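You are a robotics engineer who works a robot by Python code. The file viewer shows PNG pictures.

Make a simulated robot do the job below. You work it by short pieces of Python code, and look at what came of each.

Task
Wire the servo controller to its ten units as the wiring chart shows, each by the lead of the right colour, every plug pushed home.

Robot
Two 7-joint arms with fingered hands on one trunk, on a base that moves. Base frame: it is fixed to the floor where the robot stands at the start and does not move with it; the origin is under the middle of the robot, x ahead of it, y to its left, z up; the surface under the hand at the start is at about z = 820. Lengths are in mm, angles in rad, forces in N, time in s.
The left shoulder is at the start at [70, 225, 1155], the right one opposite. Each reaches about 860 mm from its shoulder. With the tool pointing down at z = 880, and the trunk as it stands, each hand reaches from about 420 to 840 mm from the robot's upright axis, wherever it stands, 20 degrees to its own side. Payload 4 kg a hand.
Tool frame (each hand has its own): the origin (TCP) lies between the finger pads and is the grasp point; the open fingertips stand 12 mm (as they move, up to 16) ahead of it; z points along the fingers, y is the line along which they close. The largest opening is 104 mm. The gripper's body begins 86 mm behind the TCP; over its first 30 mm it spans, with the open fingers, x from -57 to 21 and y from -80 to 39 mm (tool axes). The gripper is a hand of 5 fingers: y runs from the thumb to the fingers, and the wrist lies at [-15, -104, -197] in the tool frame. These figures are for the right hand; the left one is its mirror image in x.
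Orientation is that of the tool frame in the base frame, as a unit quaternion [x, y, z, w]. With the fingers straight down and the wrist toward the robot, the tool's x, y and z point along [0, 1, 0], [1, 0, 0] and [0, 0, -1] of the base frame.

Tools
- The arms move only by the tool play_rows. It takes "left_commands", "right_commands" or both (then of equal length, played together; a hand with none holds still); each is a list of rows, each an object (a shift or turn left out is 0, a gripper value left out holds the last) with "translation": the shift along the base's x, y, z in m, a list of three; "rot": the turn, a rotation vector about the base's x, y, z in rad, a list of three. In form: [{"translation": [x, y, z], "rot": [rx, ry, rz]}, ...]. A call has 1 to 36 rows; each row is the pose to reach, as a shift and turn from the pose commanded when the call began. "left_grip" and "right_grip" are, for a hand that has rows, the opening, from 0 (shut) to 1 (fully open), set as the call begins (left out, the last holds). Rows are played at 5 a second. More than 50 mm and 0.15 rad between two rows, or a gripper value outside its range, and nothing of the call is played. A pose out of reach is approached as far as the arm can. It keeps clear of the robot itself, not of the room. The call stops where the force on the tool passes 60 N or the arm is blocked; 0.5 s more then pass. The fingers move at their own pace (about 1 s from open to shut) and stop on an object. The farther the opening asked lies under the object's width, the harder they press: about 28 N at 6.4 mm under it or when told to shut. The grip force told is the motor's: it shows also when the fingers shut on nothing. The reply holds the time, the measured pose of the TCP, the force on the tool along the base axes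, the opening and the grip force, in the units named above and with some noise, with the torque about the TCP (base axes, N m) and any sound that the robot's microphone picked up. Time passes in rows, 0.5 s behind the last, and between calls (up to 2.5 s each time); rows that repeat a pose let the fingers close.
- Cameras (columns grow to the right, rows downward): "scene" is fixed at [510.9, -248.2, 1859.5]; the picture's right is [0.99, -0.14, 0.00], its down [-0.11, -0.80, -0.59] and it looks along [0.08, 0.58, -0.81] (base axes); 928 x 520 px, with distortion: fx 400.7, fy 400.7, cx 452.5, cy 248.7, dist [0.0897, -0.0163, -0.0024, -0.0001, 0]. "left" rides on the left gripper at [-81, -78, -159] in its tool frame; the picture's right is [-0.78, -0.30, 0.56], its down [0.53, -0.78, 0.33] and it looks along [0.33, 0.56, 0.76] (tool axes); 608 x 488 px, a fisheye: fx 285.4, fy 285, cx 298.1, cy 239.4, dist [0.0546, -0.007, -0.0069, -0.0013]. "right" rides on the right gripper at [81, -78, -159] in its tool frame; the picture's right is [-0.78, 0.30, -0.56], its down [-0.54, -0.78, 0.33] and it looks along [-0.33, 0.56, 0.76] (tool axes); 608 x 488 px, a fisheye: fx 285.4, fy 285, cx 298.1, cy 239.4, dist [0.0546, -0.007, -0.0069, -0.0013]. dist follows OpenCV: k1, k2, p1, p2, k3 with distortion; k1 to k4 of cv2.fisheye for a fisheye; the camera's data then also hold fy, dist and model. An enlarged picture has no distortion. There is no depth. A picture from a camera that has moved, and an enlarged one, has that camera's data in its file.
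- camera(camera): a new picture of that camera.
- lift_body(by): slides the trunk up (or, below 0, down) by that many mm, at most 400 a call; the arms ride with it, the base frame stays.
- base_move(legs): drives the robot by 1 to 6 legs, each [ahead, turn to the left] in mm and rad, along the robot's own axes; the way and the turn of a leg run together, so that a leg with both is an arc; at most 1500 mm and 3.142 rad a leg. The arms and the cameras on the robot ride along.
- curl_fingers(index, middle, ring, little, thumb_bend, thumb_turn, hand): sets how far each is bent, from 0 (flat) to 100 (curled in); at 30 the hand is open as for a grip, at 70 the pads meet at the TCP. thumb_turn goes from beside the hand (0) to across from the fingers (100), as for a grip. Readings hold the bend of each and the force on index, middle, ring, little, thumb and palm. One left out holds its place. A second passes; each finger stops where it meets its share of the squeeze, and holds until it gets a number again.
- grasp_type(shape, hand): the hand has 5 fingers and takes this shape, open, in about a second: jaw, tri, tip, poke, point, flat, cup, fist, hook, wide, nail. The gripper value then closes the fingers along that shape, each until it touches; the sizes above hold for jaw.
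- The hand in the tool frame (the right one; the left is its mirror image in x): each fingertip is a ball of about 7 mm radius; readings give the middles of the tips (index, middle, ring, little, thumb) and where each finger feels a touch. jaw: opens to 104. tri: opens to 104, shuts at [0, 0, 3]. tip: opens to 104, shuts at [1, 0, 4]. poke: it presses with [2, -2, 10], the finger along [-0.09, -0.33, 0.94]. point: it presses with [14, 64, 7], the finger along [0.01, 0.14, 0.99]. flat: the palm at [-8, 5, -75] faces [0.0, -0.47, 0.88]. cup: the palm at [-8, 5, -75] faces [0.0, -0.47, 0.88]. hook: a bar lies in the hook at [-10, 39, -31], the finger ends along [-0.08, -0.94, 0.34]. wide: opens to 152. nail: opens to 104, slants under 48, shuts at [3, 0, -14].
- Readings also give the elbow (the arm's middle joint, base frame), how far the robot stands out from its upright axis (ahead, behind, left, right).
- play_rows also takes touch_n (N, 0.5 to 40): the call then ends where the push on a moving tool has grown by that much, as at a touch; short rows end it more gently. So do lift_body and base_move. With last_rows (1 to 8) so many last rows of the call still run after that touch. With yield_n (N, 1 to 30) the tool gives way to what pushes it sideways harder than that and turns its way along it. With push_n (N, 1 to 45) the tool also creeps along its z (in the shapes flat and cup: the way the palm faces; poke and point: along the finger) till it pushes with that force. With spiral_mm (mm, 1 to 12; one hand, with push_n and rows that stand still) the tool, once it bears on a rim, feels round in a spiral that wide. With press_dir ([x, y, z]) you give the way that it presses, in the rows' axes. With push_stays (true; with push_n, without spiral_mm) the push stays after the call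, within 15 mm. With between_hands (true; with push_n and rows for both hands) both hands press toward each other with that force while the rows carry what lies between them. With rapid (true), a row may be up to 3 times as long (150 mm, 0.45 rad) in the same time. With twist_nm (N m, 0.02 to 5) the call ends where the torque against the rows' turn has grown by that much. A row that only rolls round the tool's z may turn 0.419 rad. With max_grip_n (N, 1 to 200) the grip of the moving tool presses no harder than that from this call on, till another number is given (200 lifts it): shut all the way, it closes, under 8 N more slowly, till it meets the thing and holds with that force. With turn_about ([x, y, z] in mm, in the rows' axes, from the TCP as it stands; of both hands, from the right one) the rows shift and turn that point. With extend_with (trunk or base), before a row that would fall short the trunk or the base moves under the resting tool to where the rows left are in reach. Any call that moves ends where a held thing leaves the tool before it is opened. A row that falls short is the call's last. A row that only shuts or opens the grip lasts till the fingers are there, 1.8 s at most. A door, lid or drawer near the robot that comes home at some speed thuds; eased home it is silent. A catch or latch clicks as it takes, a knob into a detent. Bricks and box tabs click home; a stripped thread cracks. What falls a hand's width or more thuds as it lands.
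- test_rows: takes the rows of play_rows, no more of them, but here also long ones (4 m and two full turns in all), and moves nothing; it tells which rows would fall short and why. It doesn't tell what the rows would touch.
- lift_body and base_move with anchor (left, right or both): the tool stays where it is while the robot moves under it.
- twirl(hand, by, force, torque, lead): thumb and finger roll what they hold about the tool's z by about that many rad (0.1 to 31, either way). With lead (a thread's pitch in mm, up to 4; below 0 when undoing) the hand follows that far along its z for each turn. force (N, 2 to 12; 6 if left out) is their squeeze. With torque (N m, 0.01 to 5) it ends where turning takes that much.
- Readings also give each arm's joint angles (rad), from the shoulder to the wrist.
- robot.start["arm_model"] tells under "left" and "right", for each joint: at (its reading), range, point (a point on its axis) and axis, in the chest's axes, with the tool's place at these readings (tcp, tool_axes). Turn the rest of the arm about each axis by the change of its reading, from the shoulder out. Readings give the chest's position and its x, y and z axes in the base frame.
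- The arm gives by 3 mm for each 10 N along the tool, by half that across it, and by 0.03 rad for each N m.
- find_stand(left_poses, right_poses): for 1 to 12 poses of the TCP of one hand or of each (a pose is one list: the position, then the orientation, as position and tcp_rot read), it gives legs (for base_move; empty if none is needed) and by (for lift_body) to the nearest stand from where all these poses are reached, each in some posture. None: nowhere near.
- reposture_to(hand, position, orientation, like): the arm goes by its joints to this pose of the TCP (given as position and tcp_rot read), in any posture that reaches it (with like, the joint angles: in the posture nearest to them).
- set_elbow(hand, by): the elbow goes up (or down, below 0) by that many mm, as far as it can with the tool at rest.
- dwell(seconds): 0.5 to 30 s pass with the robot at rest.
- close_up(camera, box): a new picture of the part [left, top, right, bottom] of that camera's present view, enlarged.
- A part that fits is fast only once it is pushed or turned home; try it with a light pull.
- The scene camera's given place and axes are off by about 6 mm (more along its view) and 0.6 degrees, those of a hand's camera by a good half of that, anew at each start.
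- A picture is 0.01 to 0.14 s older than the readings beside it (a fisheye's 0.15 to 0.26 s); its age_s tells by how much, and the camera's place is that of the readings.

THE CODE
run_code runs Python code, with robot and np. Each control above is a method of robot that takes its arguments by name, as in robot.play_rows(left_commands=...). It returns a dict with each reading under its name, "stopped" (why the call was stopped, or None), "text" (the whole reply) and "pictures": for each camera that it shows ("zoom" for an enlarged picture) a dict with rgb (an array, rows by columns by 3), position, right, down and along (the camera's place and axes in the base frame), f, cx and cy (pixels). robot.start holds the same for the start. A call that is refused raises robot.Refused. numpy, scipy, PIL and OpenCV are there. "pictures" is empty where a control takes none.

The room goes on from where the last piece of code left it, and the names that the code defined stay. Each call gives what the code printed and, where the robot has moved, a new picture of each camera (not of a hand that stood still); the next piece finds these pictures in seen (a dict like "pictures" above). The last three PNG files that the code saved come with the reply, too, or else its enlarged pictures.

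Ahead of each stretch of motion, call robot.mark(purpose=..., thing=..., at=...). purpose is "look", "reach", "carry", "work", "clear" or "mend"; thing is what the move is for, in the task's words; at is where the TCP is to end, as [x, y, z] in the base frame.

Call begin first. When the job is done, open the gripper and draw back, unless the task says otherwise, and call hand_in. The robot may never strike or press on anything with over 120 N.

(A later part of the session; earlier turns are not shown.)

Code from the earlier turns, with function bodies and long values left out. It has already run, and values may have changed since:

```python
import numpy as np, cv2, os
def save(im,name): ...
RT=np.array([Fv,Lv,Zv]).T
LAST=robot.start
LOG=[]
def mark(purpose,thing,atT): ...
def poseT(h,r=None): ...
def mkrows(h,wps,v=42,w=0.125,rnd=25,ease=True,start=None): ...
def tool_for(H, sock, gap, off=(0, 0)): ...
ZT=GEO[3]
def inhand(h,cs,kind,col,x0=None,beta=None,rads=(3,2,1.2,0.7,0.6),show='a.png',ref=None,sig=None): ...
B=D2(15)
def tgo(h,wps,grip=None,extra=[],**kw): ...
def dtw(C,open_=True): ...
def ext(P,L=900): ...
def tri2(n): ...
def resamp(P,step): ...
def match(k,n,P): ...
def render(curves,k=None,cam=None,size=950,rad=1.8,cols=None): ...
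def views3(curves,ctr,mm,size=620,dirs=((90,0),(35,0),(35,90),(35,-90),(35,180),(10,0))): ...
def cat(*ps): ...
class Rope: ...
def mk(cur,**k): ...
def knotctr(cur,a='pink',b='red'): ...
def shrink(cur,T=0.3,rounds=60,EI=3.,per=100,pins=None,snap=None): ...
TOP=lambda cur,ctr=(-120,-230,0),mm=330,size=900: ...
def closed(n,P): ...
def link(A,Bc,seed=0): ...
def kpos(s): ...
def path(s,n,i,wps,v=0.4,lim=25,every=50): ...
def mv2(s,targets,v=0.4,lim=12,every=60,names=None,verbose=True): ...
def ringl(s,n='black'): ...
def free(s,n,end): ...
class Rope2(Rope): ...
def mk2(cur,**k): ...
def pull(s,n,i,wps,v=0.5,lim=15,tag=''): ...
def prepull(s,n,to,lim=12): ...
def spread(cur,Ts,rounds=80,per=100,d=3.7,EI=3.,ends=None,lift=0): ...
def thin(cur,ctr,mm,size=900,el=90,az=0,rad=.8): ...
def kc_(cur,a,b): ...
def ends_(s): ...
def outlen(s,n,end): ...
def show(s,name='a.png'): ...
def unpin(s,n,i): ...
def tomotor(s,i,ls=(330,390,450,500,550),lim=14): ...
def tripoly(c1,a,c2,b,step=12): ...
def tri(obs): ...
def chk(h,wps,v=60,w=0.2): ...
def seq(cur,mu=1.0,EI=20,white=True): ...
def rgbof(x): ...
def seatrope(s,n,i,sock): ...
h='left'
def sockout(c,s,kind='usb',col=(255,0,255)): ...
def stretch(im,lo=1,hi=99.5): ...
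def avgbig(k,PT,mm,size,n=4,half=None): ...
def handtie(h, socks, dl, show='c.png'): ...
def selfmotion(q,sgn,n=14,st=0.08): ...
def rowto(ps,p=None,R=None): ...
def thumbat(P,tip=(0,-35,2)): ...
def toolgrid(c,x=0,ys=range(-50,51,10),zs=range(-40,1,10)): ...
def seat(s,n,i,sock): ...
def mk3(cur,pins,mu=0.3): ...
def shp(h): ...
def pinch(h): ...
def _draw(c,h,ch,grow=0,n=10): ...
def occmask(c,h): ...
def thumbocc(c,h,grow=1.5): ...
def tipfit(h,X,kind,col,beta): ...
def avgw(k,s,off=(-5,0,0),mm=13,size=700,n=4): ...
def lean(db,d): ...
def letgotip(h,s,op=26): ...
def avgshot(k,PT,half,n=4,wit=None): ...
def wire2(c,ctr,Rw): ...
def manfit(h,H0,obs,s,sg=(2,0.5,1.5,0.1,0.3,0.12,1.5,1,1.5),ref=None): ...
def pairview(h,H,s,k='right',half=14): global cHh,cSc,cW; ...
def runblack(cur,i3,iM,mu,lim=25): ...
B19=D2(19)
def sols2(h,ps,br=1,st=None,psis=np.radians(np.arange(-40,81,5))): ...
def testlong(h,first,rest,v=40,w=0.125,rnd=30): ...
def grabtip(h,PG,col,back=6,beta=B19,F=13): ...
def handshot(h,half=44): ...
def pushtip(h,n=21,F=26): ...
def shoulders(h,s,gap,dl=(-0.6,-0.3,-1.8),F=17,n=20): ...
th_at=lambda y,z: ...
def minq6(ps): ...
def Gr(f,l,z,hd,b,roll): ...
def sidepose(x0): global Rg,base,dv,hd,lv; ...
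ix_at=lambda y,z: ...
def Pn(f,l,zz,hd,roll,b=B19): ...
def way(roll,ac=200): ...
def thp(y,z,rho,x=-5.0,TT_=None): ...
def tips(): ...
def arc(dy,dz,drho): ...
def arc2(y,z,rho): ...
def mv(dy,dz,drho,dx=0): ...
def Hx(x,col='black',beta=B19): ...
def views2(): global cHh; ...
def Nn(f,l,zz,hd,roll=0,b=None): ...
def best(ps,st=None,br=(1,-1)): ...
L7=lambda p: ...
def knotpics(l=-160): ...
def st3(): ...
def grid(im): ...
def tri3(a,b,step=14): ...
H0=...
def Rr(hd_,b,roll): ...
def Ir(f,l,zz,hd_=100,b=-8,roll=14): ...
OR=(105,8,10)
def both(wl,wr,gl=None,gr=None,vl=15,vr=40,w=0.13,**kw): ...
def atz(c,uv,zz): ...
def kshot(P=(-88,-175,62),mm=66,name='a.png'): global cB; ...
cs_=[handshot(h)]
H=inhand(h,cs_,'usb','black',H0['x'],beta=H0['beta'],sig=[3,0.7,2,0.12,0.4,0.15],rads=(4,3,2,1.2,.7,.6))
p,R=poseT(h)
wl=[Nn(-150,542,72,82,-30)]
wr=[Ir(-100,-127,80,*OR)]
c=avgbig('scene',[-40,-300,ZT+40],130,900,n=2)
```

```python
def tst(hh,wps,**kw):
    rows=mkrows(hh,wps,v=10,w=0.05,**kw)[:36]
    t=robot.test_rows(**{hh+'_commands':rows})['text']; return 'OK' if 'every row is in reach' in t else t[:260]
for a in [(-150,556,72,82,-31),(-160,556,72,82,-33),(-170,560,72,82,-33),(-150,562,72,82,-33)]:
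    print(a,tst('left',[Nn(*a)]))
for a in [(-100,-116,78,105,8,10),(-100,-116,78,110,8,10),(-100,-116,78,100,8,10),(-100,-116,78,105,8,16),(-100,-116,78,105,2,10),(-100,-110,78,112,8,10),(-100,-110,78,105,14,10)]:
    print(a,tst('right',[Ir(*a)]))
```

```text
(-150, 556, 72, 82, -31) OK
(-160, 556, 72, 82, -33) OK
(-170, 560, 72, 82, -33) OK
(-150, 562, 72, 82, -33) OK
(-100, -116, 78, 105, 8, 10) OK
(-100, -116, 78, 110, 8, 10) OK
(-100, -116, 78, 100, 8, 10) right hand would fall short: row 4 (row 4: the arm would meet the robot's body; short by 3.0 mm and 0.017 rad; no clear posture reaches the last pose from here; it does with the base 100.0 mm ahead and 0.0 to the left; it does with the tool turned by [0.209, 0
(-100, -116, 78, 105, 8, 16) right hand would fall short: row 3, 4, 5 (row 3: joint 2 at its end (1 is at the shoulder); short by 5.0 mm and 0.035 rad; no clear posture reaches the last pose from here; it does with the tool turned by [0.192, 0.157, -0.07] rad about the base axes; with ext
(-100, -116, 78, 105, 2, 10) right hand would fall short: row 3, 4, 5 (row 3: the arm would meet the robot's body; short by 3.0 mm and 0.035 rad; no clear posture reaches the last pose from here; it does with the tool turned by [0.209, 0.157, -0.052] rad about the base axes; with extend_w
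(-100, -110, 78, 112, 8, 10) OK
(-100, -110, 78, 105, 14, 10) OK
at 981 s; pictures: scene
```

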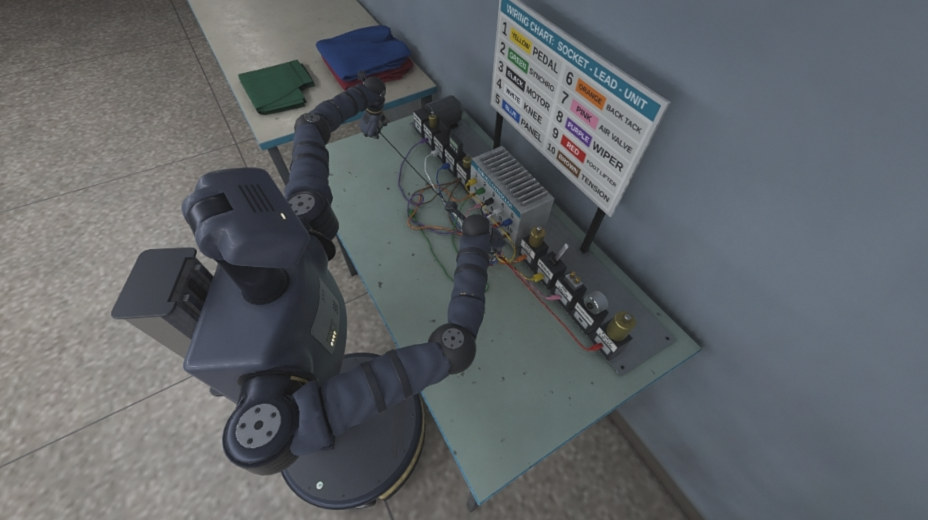

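```python
OR=(108,9,10)
wl=[Nn(-150,558,72,82,-32)]; wr=[Ir(-101,-114,76,*OR)]
mark('carry','black plug to MOTOR',wl[0][0])
r=both(wl,wr,gl=0.0,vl=2,vr=1.6,max_grip_n=28)
kshot((-88,-125,70),90,'a.png')
c=avgbig('scene',[-40,-280,ZT+40],130,900,n=2); save(c['rgb'],'b.png')
```

```text
t983.4 left at [-142.2  554.5  879.4] F(tab) [ 1.2 -7.6  0.4] open 11.8 grip 28.1 q [ 1.67  1.71 -1.93  0.65 -1.6   1.34 -0.55] | stopped: None | left_touch: [[1.0, 8.0, -9.4], -, -, -, [1.3, -9.0, -10.1]] ; left joints allow a turn about the tool's z of: [1.745, -0.175] ; right joints allow a turn about the tool's z of: [0.0, -0.349]
t983.4 right at [-136.4 -127.   900.8] F(tab) [ 3.1 -9.  -3. ] open 63.6 grip 0.1 q [ 1.48 -0.36 -1.6   1.   -1.83  1.07 -2.43] | stopped: None | left_touch: [[1.0, 8.0, -9.4], -, -, -, [1.3, -9.0, -10.1]] ; left joints allow a turn about the tool's z of: [1.745, -0.175] ; right joints allow a turn about the tool's z of: [0.0, -0.349]
fuse: readings differ [ 1.221 -3.814 -1.355]
fuse: readings differ [ 1.221 -3.814 -1.355]
tip [ -99.2 -115.6   77.6] [0.1, 0.0, 0.0, 0.0, 0.0, 0.0] None
at 984 s; pictures: scene, right, left, a.png, b.png
```

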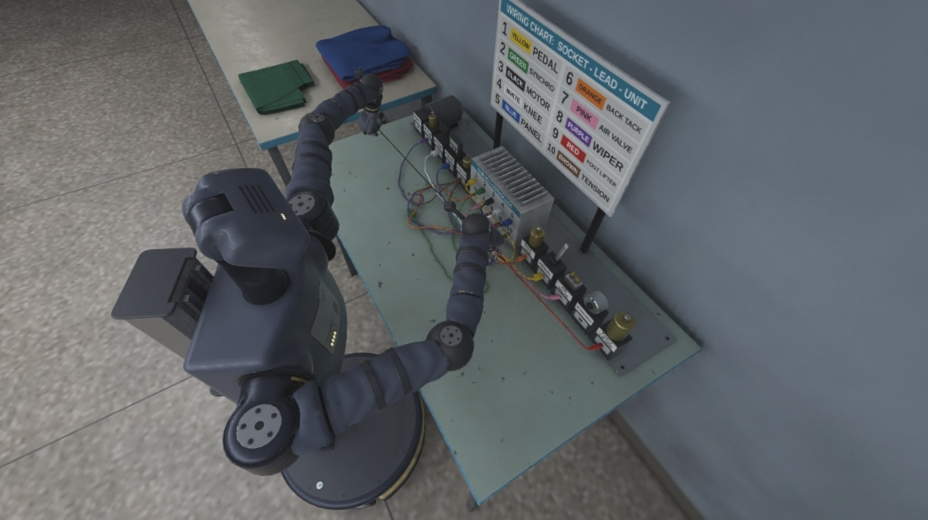

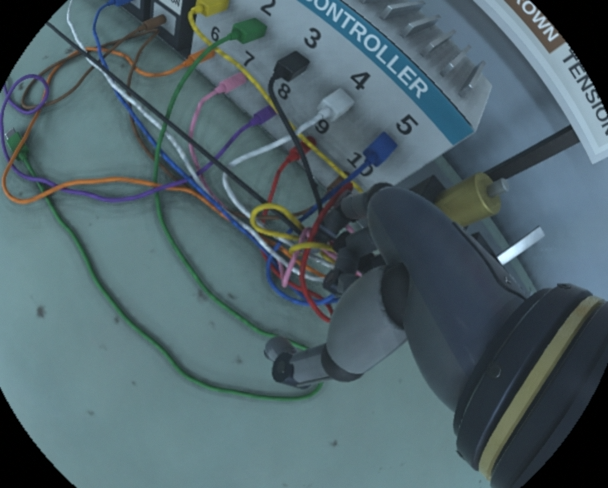

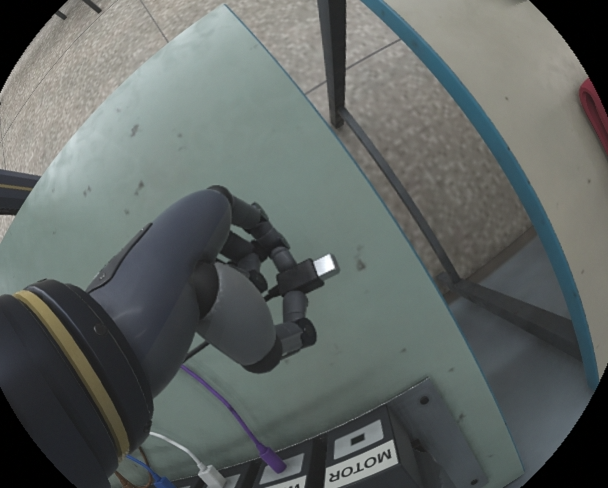

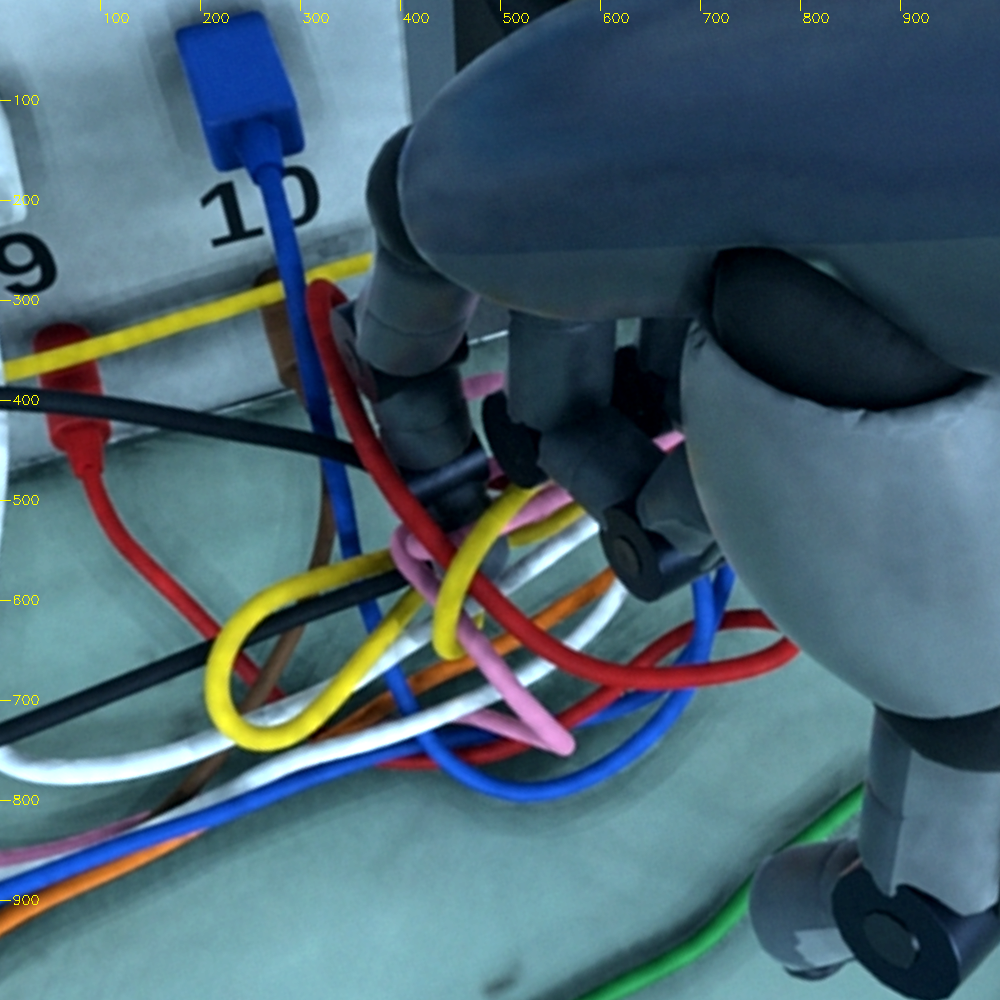

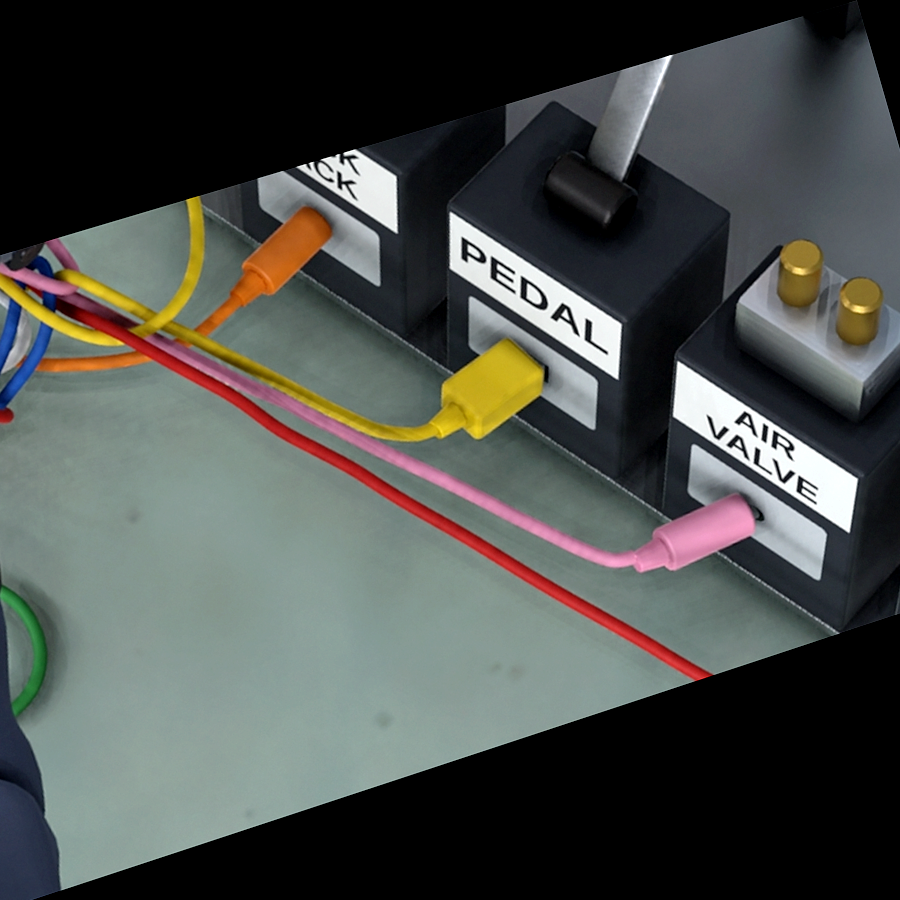

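```python
wl=[Nn(-148,542,70,80,-29)]; wr=[Ir(-97,-125,76,*OR)]
mark('carry','black plug to MOTOR',wl[0][0])
r=both(wl,wr,vl=5,vr=4)
kshot((-88,-125,70),90,'a.png')
c=avgbig('scene',[-60,-240,ZT+40],150,1100,n=2); save(c['rgb'],'b.png')
```

```text
t985.0 left at [-142.7  545.9  875. ] F(tab) [ 0.2 -3.   0.3] open 12.1 grip 27.6 q [ 1.65  1.71 -1.92  0.7  -1.63  1.37 -0.54] | stopped: None | left_touch: [[-0.8, 7.7, -8.5], -, -, -, [-0.8, -8.9, -9.9]] ; left joints allow a turn about the tool's z of: [1.745, -0.175] ; right joints allow a turn about the tool's z of: [0.175, -0.349]
t985.0 right at [-136.1 -133.2  898.8] F(tab) [ 2.1 -4.5 -1.2] open 63.4 grip 0.0 q [ 1.47 -0.34 -1.59  1.02 -1.81  1.05 -2.47] | stopped: None | left_touch: [[-0.8, 7.7, -8.5], -, -, -, [-0.8, -8.9, -9.9]] ; left joints allow a turn about the tool's z of: [1.745, -0.175] ; right joints allow a turn about the tool's z of: [0.175, -0.349]
tip [ -99.2 -120.9   75.3] [0.0, 0.0, 0.0, 0.0, 0.0, 0.0] None
at 985 s; pictures: scene, right, left, a.png, b.png
```

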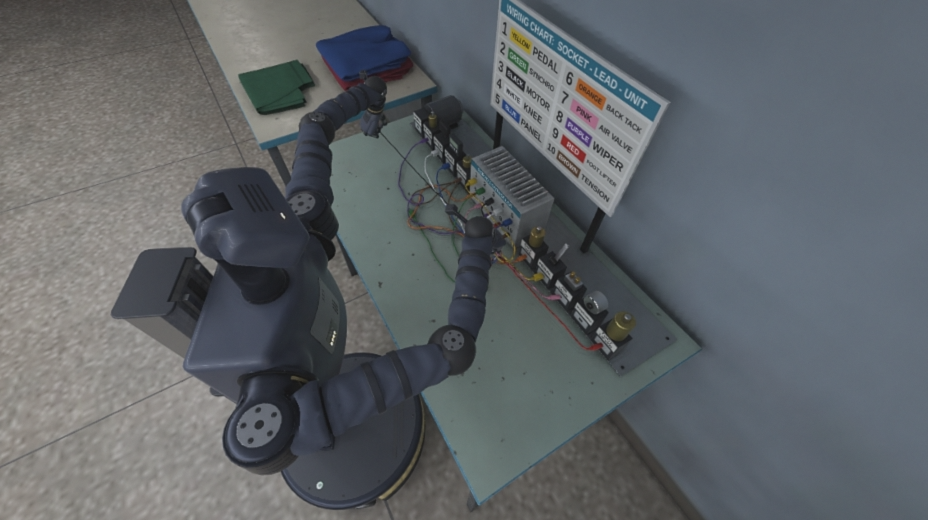

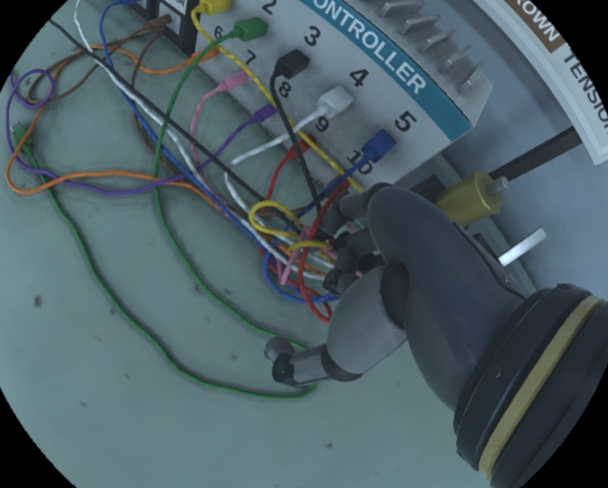

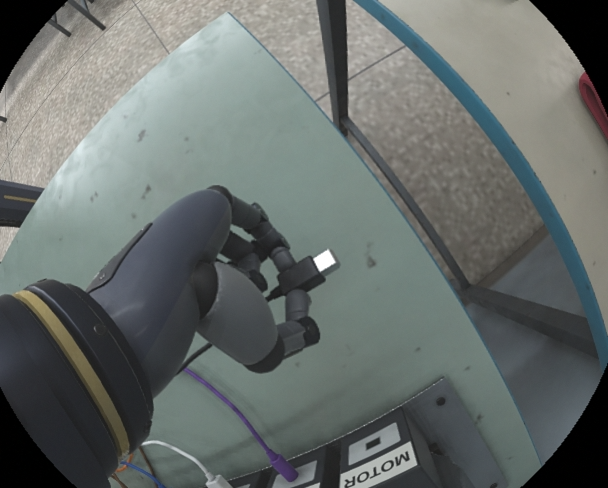

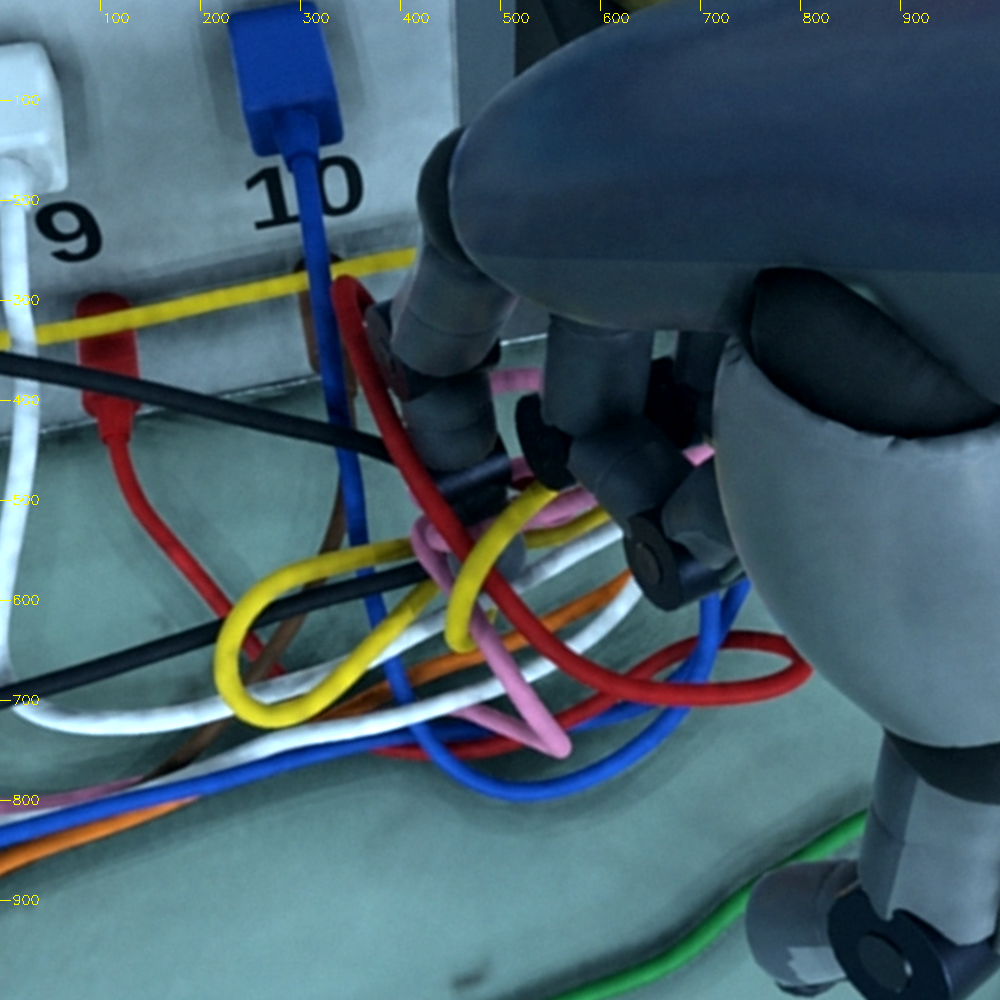

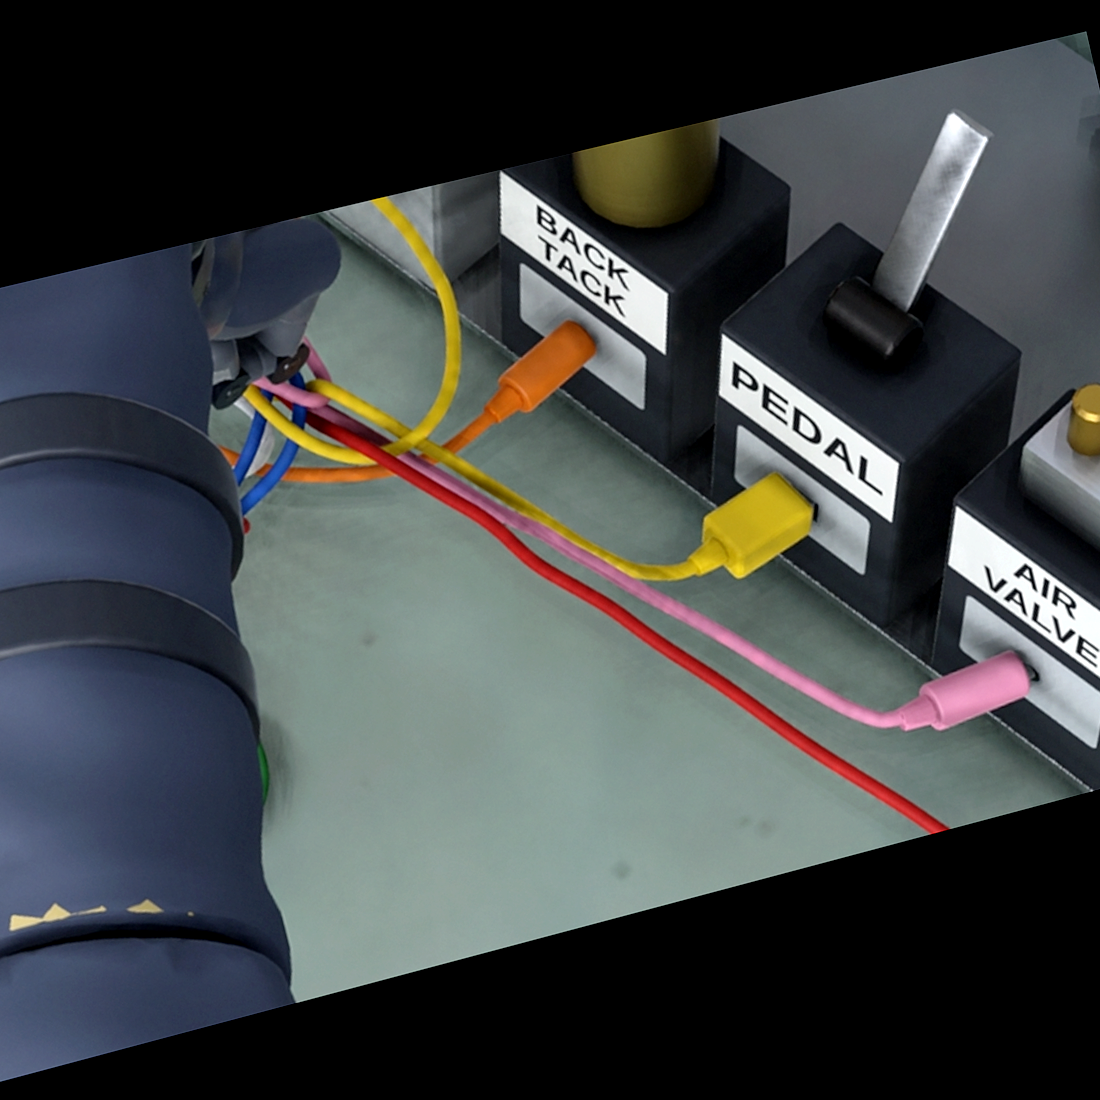

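```python
path=[Ir(-97,-152,70,*OR),Ir(-97,-150,88,*OR),Ir(-98,-135,102,*OR),Ir(-100,-115,102,112,10,10),Ir(-102,-103,90,115,12,10)]
print(tst('right',path[:1])); print(tst('right',path,rnd=8))
for a in [(-102,-103,90,115,12,10),(-102,-103,90,112,14,10),(-102,-98,90,118,12,8),(-110,-98,90,118,12,8),(-102,-103,90,115,8,6)]:
    print(a,tst('right',[Ir(*a)]))
print(LAST['right_fingertips'],LAST['right_finger bends'] if 'right_finger bends' in LAST else [k for k in LAST if k.startswith('right')])
p,R=poseT('right'); print([(p+R@np.array(t)-[0,0,ZT]).round(0) for t in LAST['right_fingertips']])
```

```text
OK
OK
(-102, -103, 90, 115, 12, 10) OK
(-102, -103, 90, 112, 14, 10) OK
(-102, -98, 90, 118, 12, 8) OK
(-110, -98, 90, 118, 12, 8) OK
(-102, -103, 90, 115, 8, 6) OK
[[0.8, 39.2, -2.4], [-9.2, -4.1, -46.7], [-25.4, -7.0, -56.0], [-36.9, -8.2, -61.9], [1.5, -40.0, -3.4]] ['right_position', 'right_tcp_rot', 'right_wrist_force', 'right_ft_torque', 'right_opening', 'right_grip_force', 'right_shape', 'right_bend', 'right_finger forces', 'right_fingertips', 'right_joint angles', 'right_elbow', "right joints allow a turn about the tool's z of"]
[array([ -99., -121.,   75.]), array([-127., -149.,  124.]), array([-123., -166.,  131.]), array([-120., -178.,  135.]), array([-173., -146.,   90.])]
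at 985 s; pictures: scene
```

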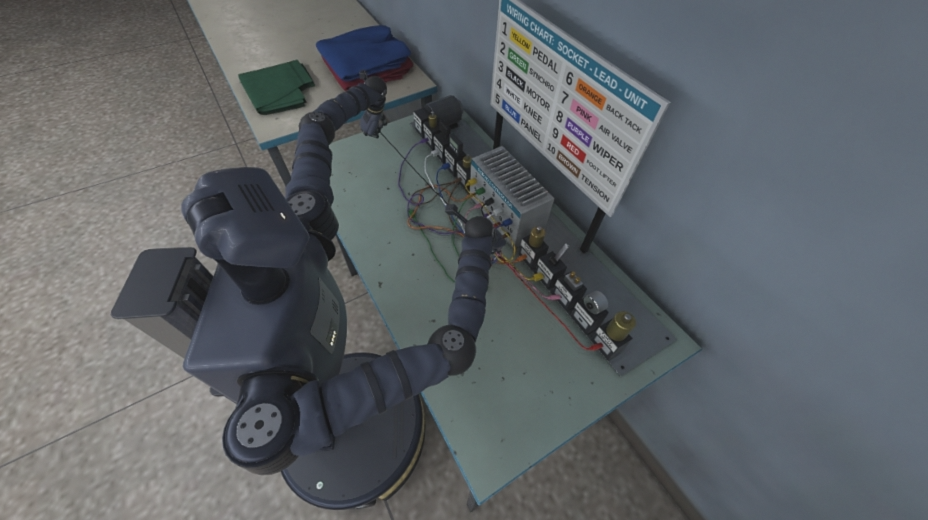

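```python
wl=[Nn(-148,535,70,80,-28)]; wr=[Ir(-98,-151,75,*OR)]
mark('mend','slack in the pink lead',wr[0][0])
r=both(wl,wr,vl=2,vr=5)
kshot((-88,-135,70),80,'a.png')
c=avgbig('scene',[-60,-220,ZT+40],150,1100,n=2); save(c['rgb'],'b.png')
```

```text
t988.1 left at [-140.6  532.4  876.3] F(tab) [-0.2 -1.3 -1.1] open 12.2 grip 12.9 q [ 1.64  1.74 -1.87  0.79 -1.68  1.4  -0.47] | stopped: None | left_touch: [[-2.6, 8.0, -10.4], -, -, -, [-1.6, -9.3, -10.6]] ; left joints allow a turn about the tool's z of: [1.745, -0.349] ; right joints allow a turn about the tool's z of: [0.349, -0.349]
t988.1 right at [-136.1 -159.9  898.6] F(tab) [ 0.1 -0.   0.9] open 63.2 grip 0.1 q [ 1.48 -0.27 -1.59  1.07 -1.8   1.06 -2.49] | stopped: None | left_touch: [[-2.6, 8.0, -10.4], -, -, -, [-1.6, -9.3, -10.6]] ; left joints allow a turn about the tool's z of: [1.745, -0.349] ; right joints allow a turn about the tool's z of: [0.349, -0.349]
tip [ -98.2 -147.9   76.1] [0.1, 0.0, 0.0, 0.0, 0.0, 0.1] None
at 989 s; pictures: scene, right, left, a.png, b.png
```

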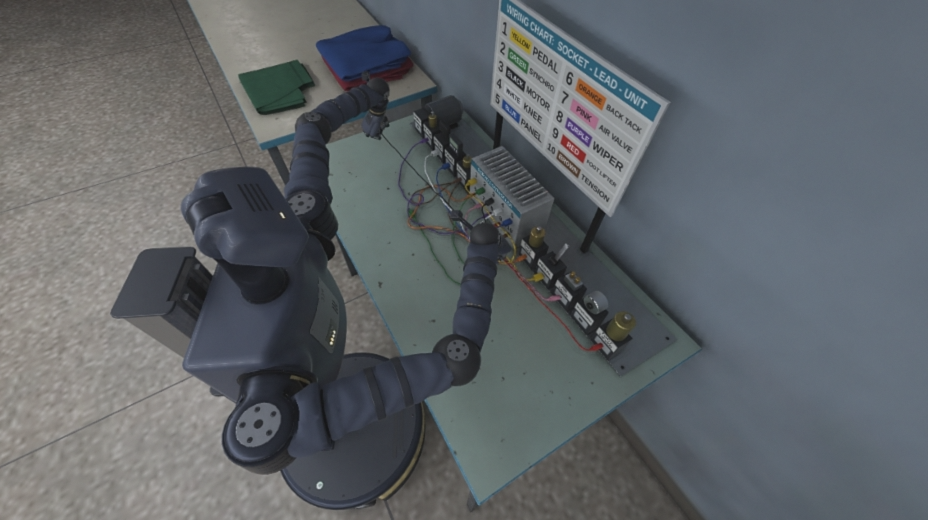

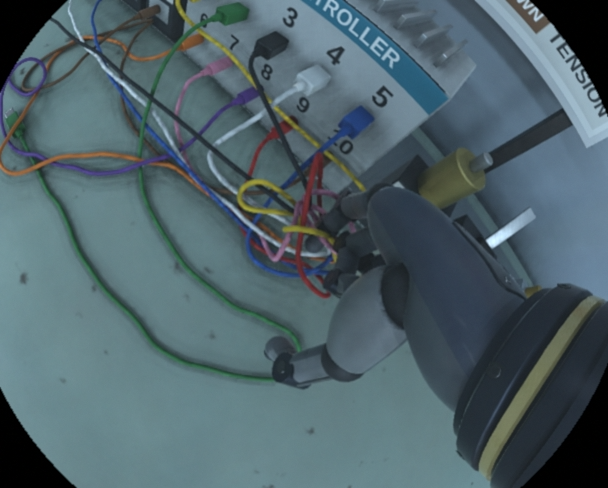

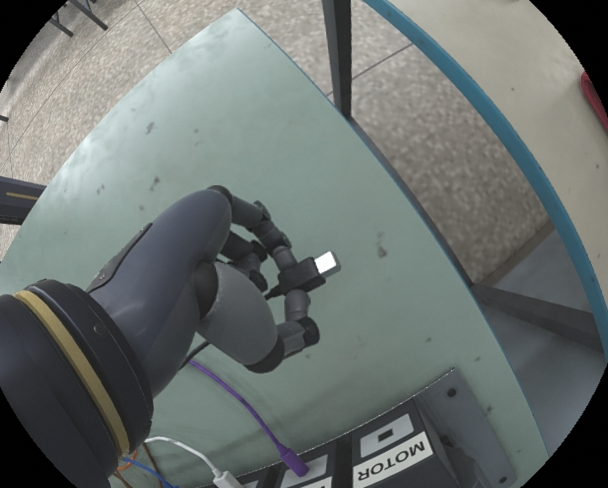

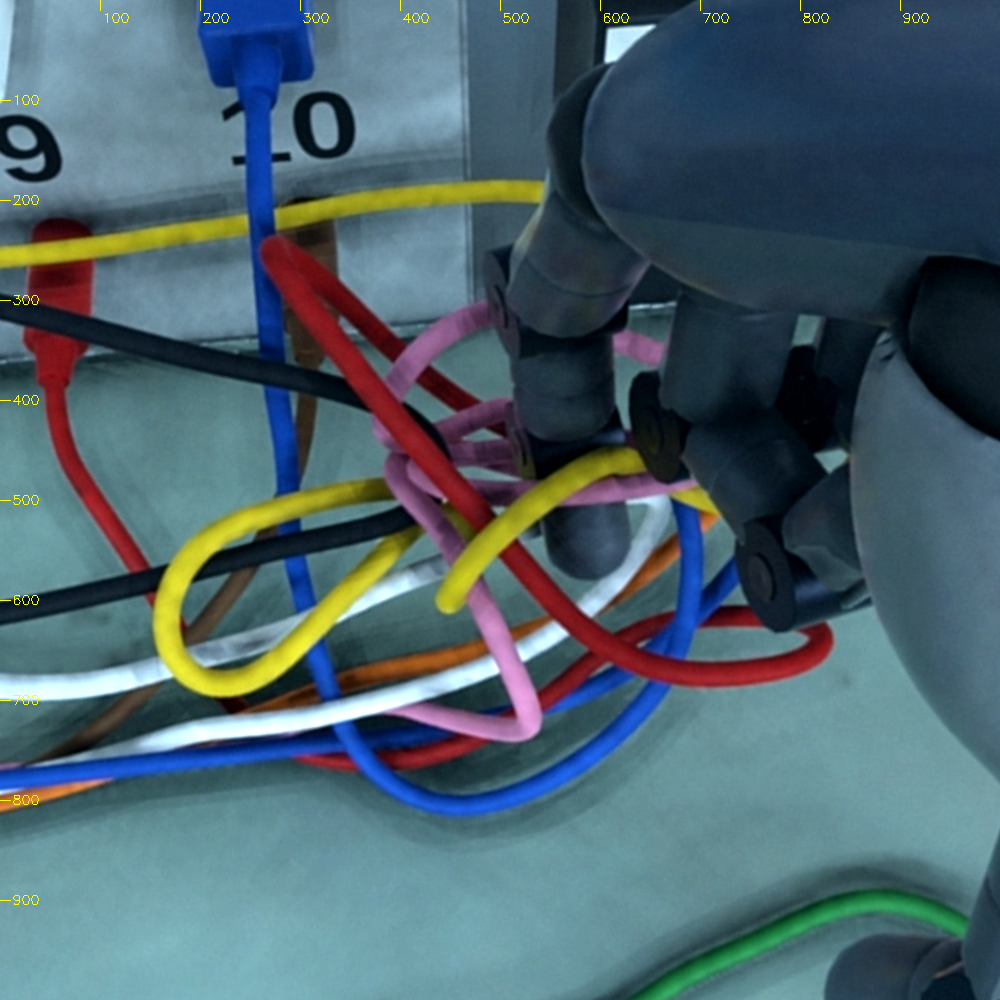

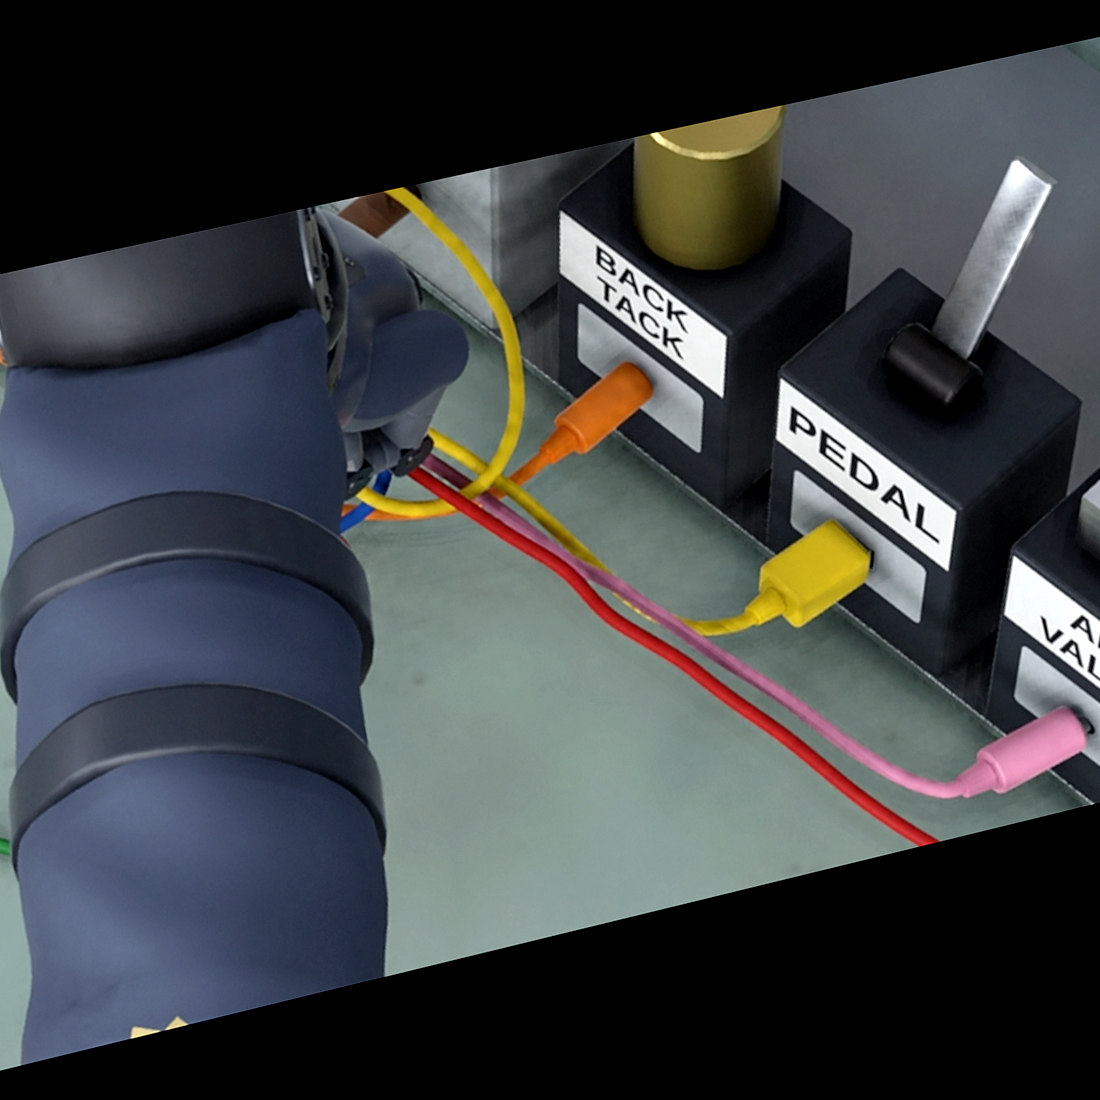

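```python
c=avgbig('right',[-84,-128,ZT+74],36,1100,n=4); save(stretch(c['rgb']),'a.png')
```

```text
at 989 s; pictures: a.png
```

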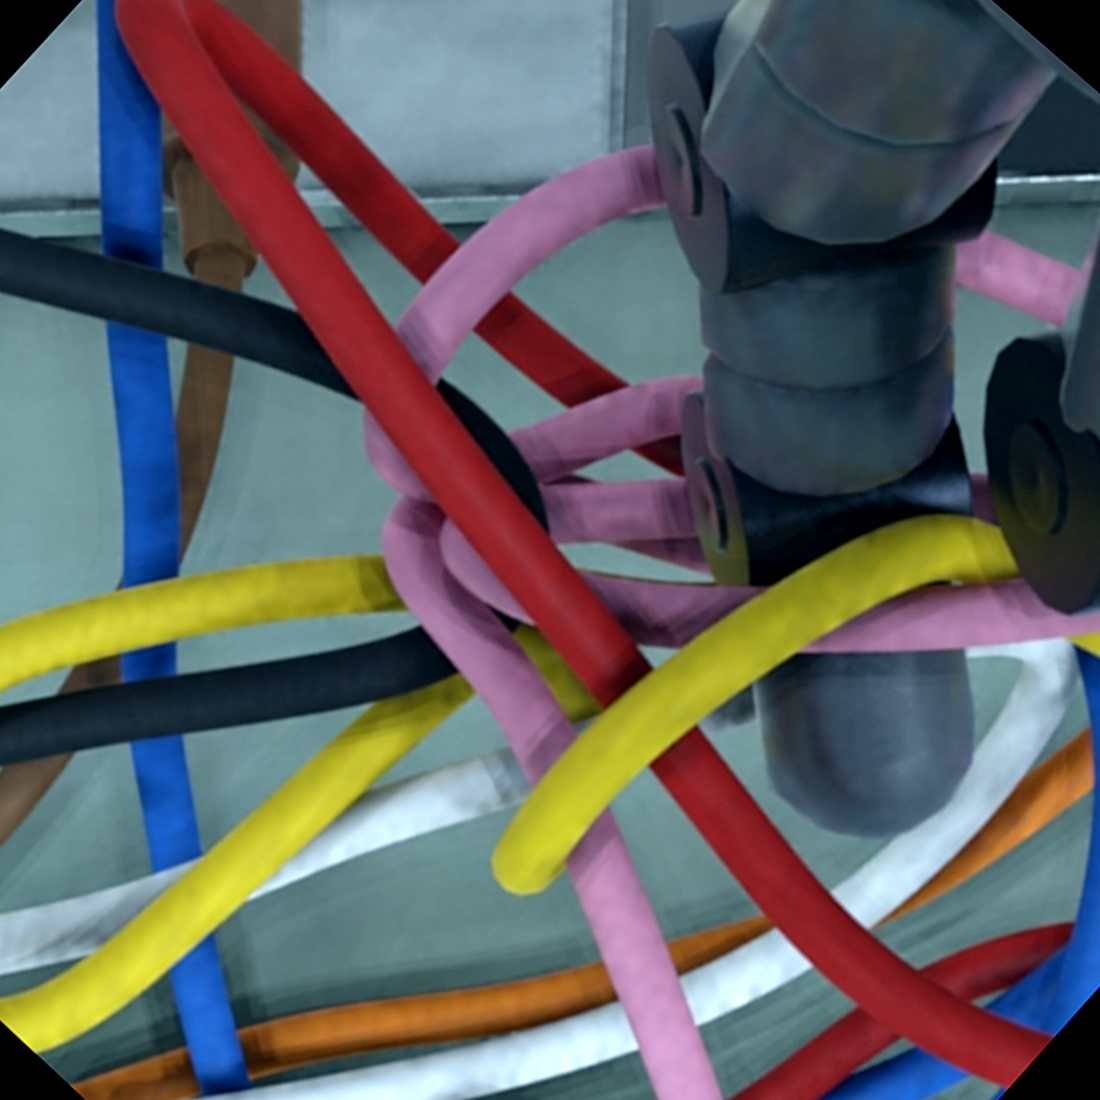

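```python
wr=[Ir(-98,-147,88,*OR),Ir(-99,-136,99,109,9,10),Ir(-100,-122,102,111,10,10)]
wl=[Nn(-148,538,70,80,-28)]
mark('mend','slack in the pink lead',wr[-1][0])
r=both(wl,wr,gl=0.0,vl=1,vr=5,max_grip_n=28)
kshot((-88,-125,80),60,'a.png')
c=avgbig('scene',[-60,-260,ZT+40],150,1100,n=2); save(c['rgb'],'b.png')
```

```text
t992.5 left at [-141.   536.2  875.8] F(tab) [ 0.3 -1.7 -0.2] open 13.1 grip 13.4 q [ 1.63  1.72 -1.89  0.74 -1.66  1.4  -0.51] | stopped: None | left_touch: [[-1.2, 7.7, -11.5], -, -, -, [-0.7, -9.3, -10.2]] ; left joints allow a turn about the tool's z of: [1.745, -0.175] ; right joints allow a turn about the tool's z of: [0.175, -0.175]
t992.5 right at [-136.2 -140.3  923.6] F(tab) [ 2.1 -5.8 -2.6] open 63.7 grip 0.0 q [ 1.51 -0.33 -1.55  1.01 -1.75  1.1  -2.53] | stopped: None | left_touch: [[-1.2, 7.7, -11.5], -, -, -, [-0.7, -9.3, -10.2]] ; left joints allow a turn about the tool's z of: [1.745, -0.175] ; right joints allow a turn about the tool's z of: [0.175, -0.175]
tip [ -99.3 -127.6   99.5] [0.1, 0.0, 0.0, 0.0, 0.0, 0.1] None
at 993 s; pictures: scene, right, left, a.png, b.png
```

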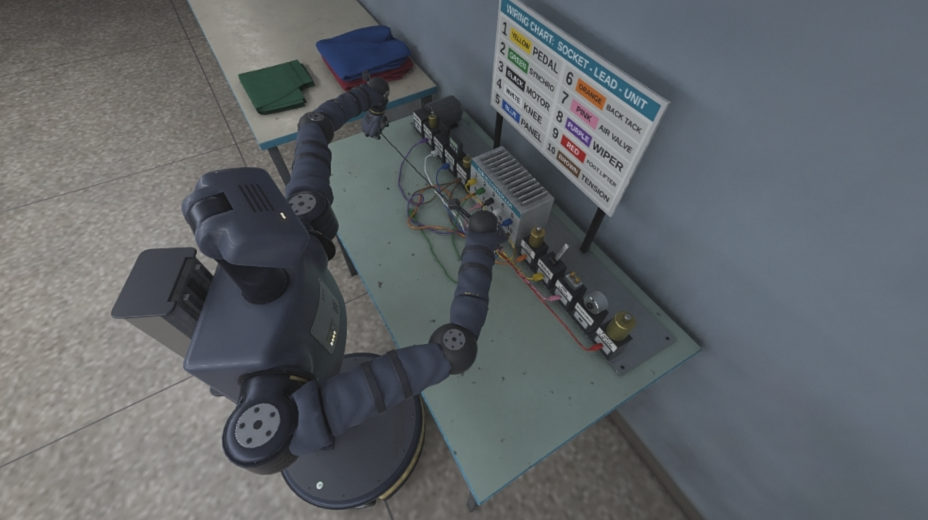

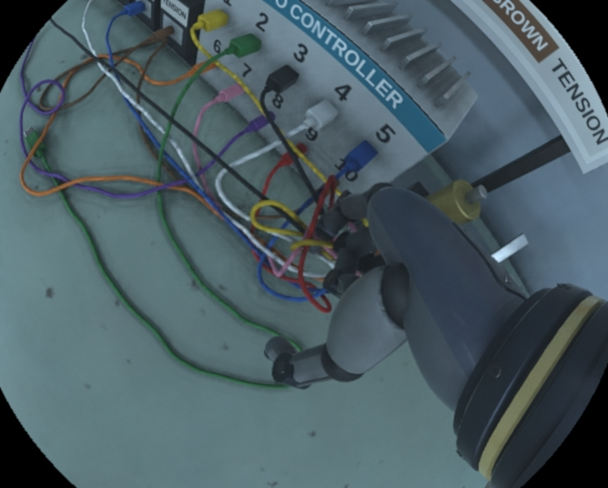

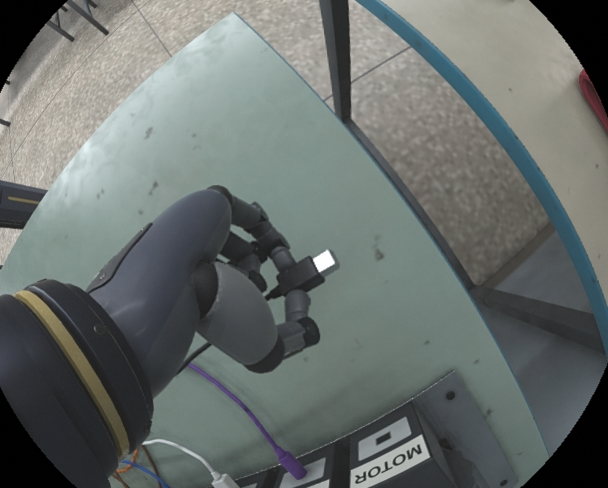

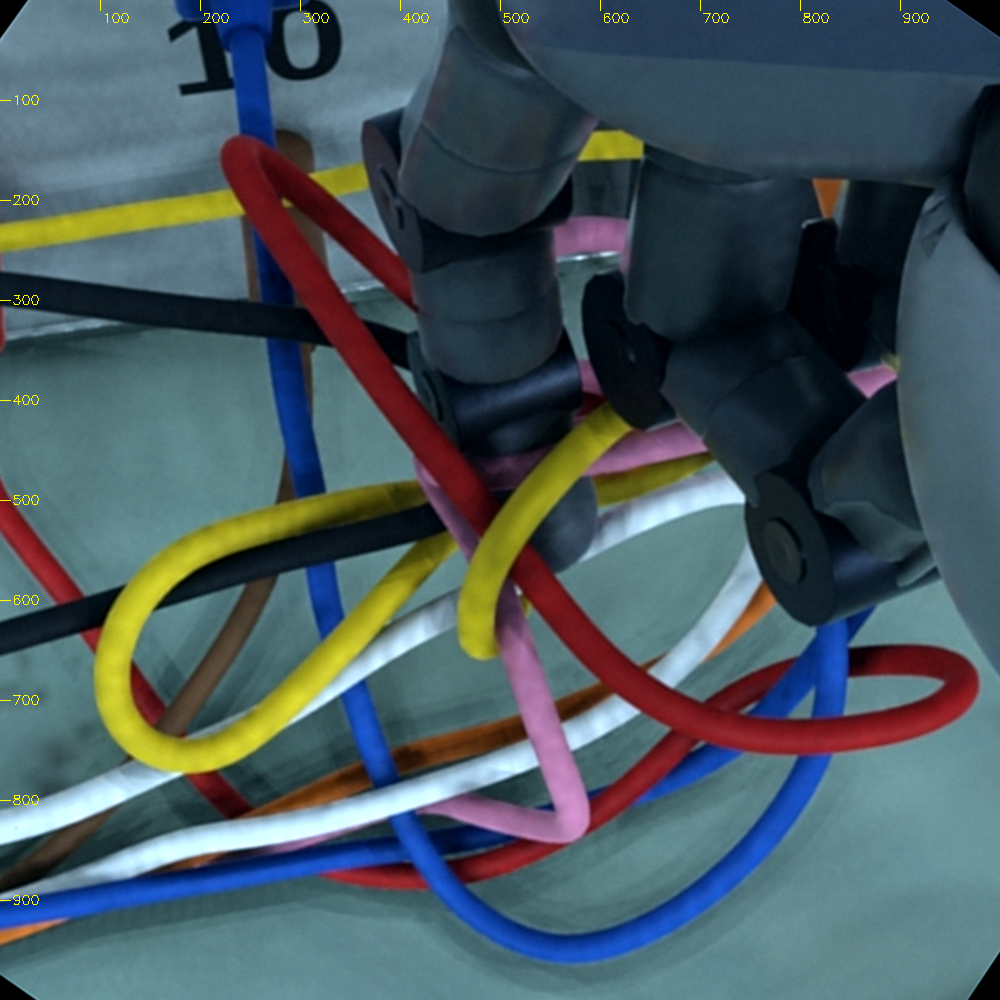

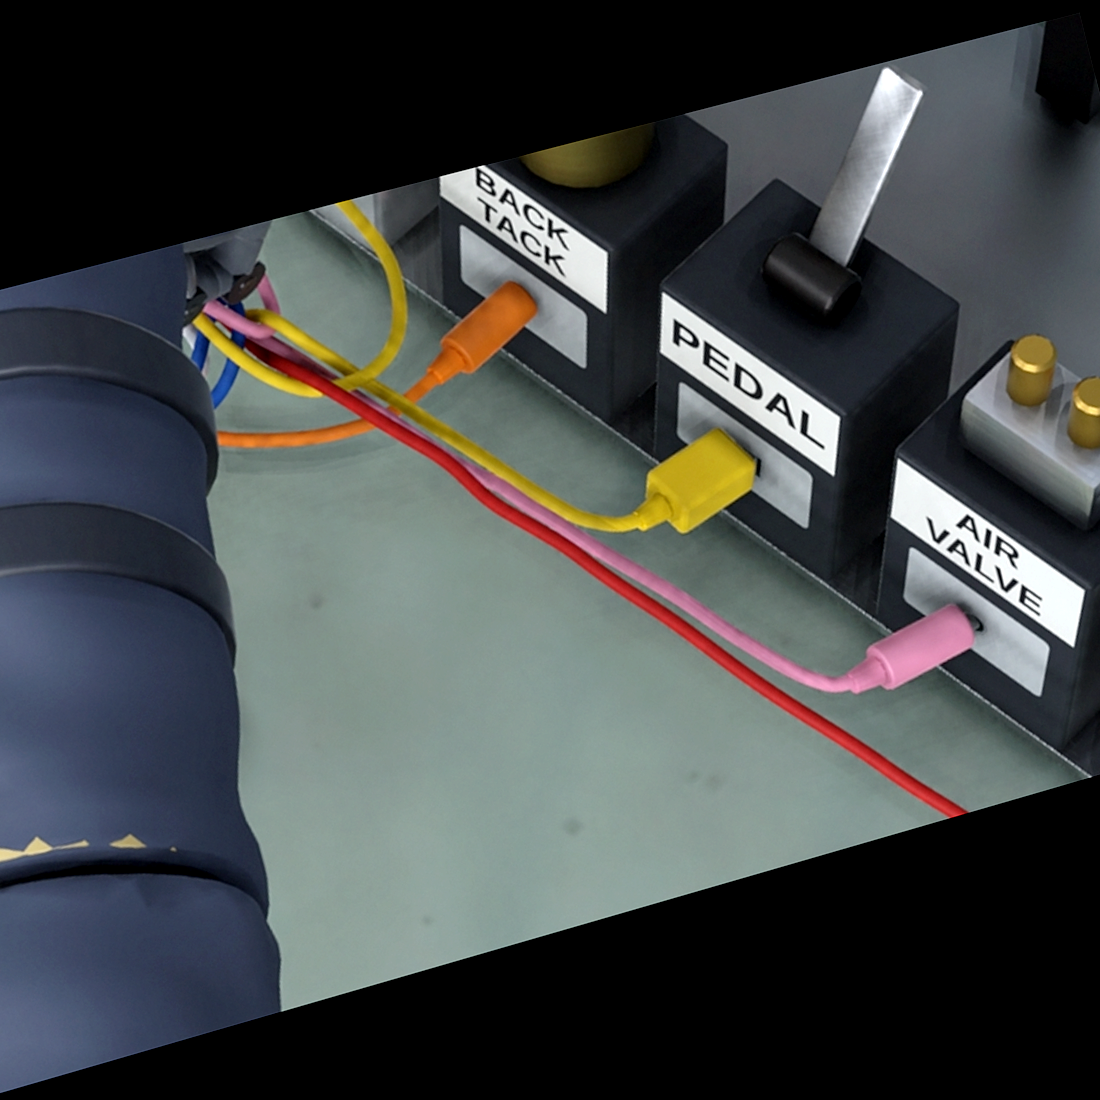

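```python
wr=[Ir(-98,-140,90,*OR),Ir(-96,-149,76,*OR)]
mark('clear','pink lead',wr[-1][0])
r=tgo('right',wr,v=9,w=0.05,rnd=8)
kshot((-88,-135,70),70,'a.png')
c=avgbig('scene',[-20,-320,ZT+40],75,1100,n=3); save(c['rgb'],'b.png')
```

```text
t994.2 right at [-133.4 -155.4  901.2] F(tab) [ 0.3  1.4 -0.4] open 63.7 grip 0.0 q [ 1.48 -0.28 -1.59  1.05 -1.79  1.05 -2.5 ] | stopped: None | left_touch: [[-0.3, 8.2, -8.4], -, -, -, [0.0, -9.3, -8.5]] ; right joints allow a turn about the tool's z of: [0.349, -0.175]
tip [ -96.7 -143.4   78.6] [0.0, 0.1, 0.0, 0.1, 0.1, 0.1] None
at 994 s; pictures: scene, right, a.png, b.png
```

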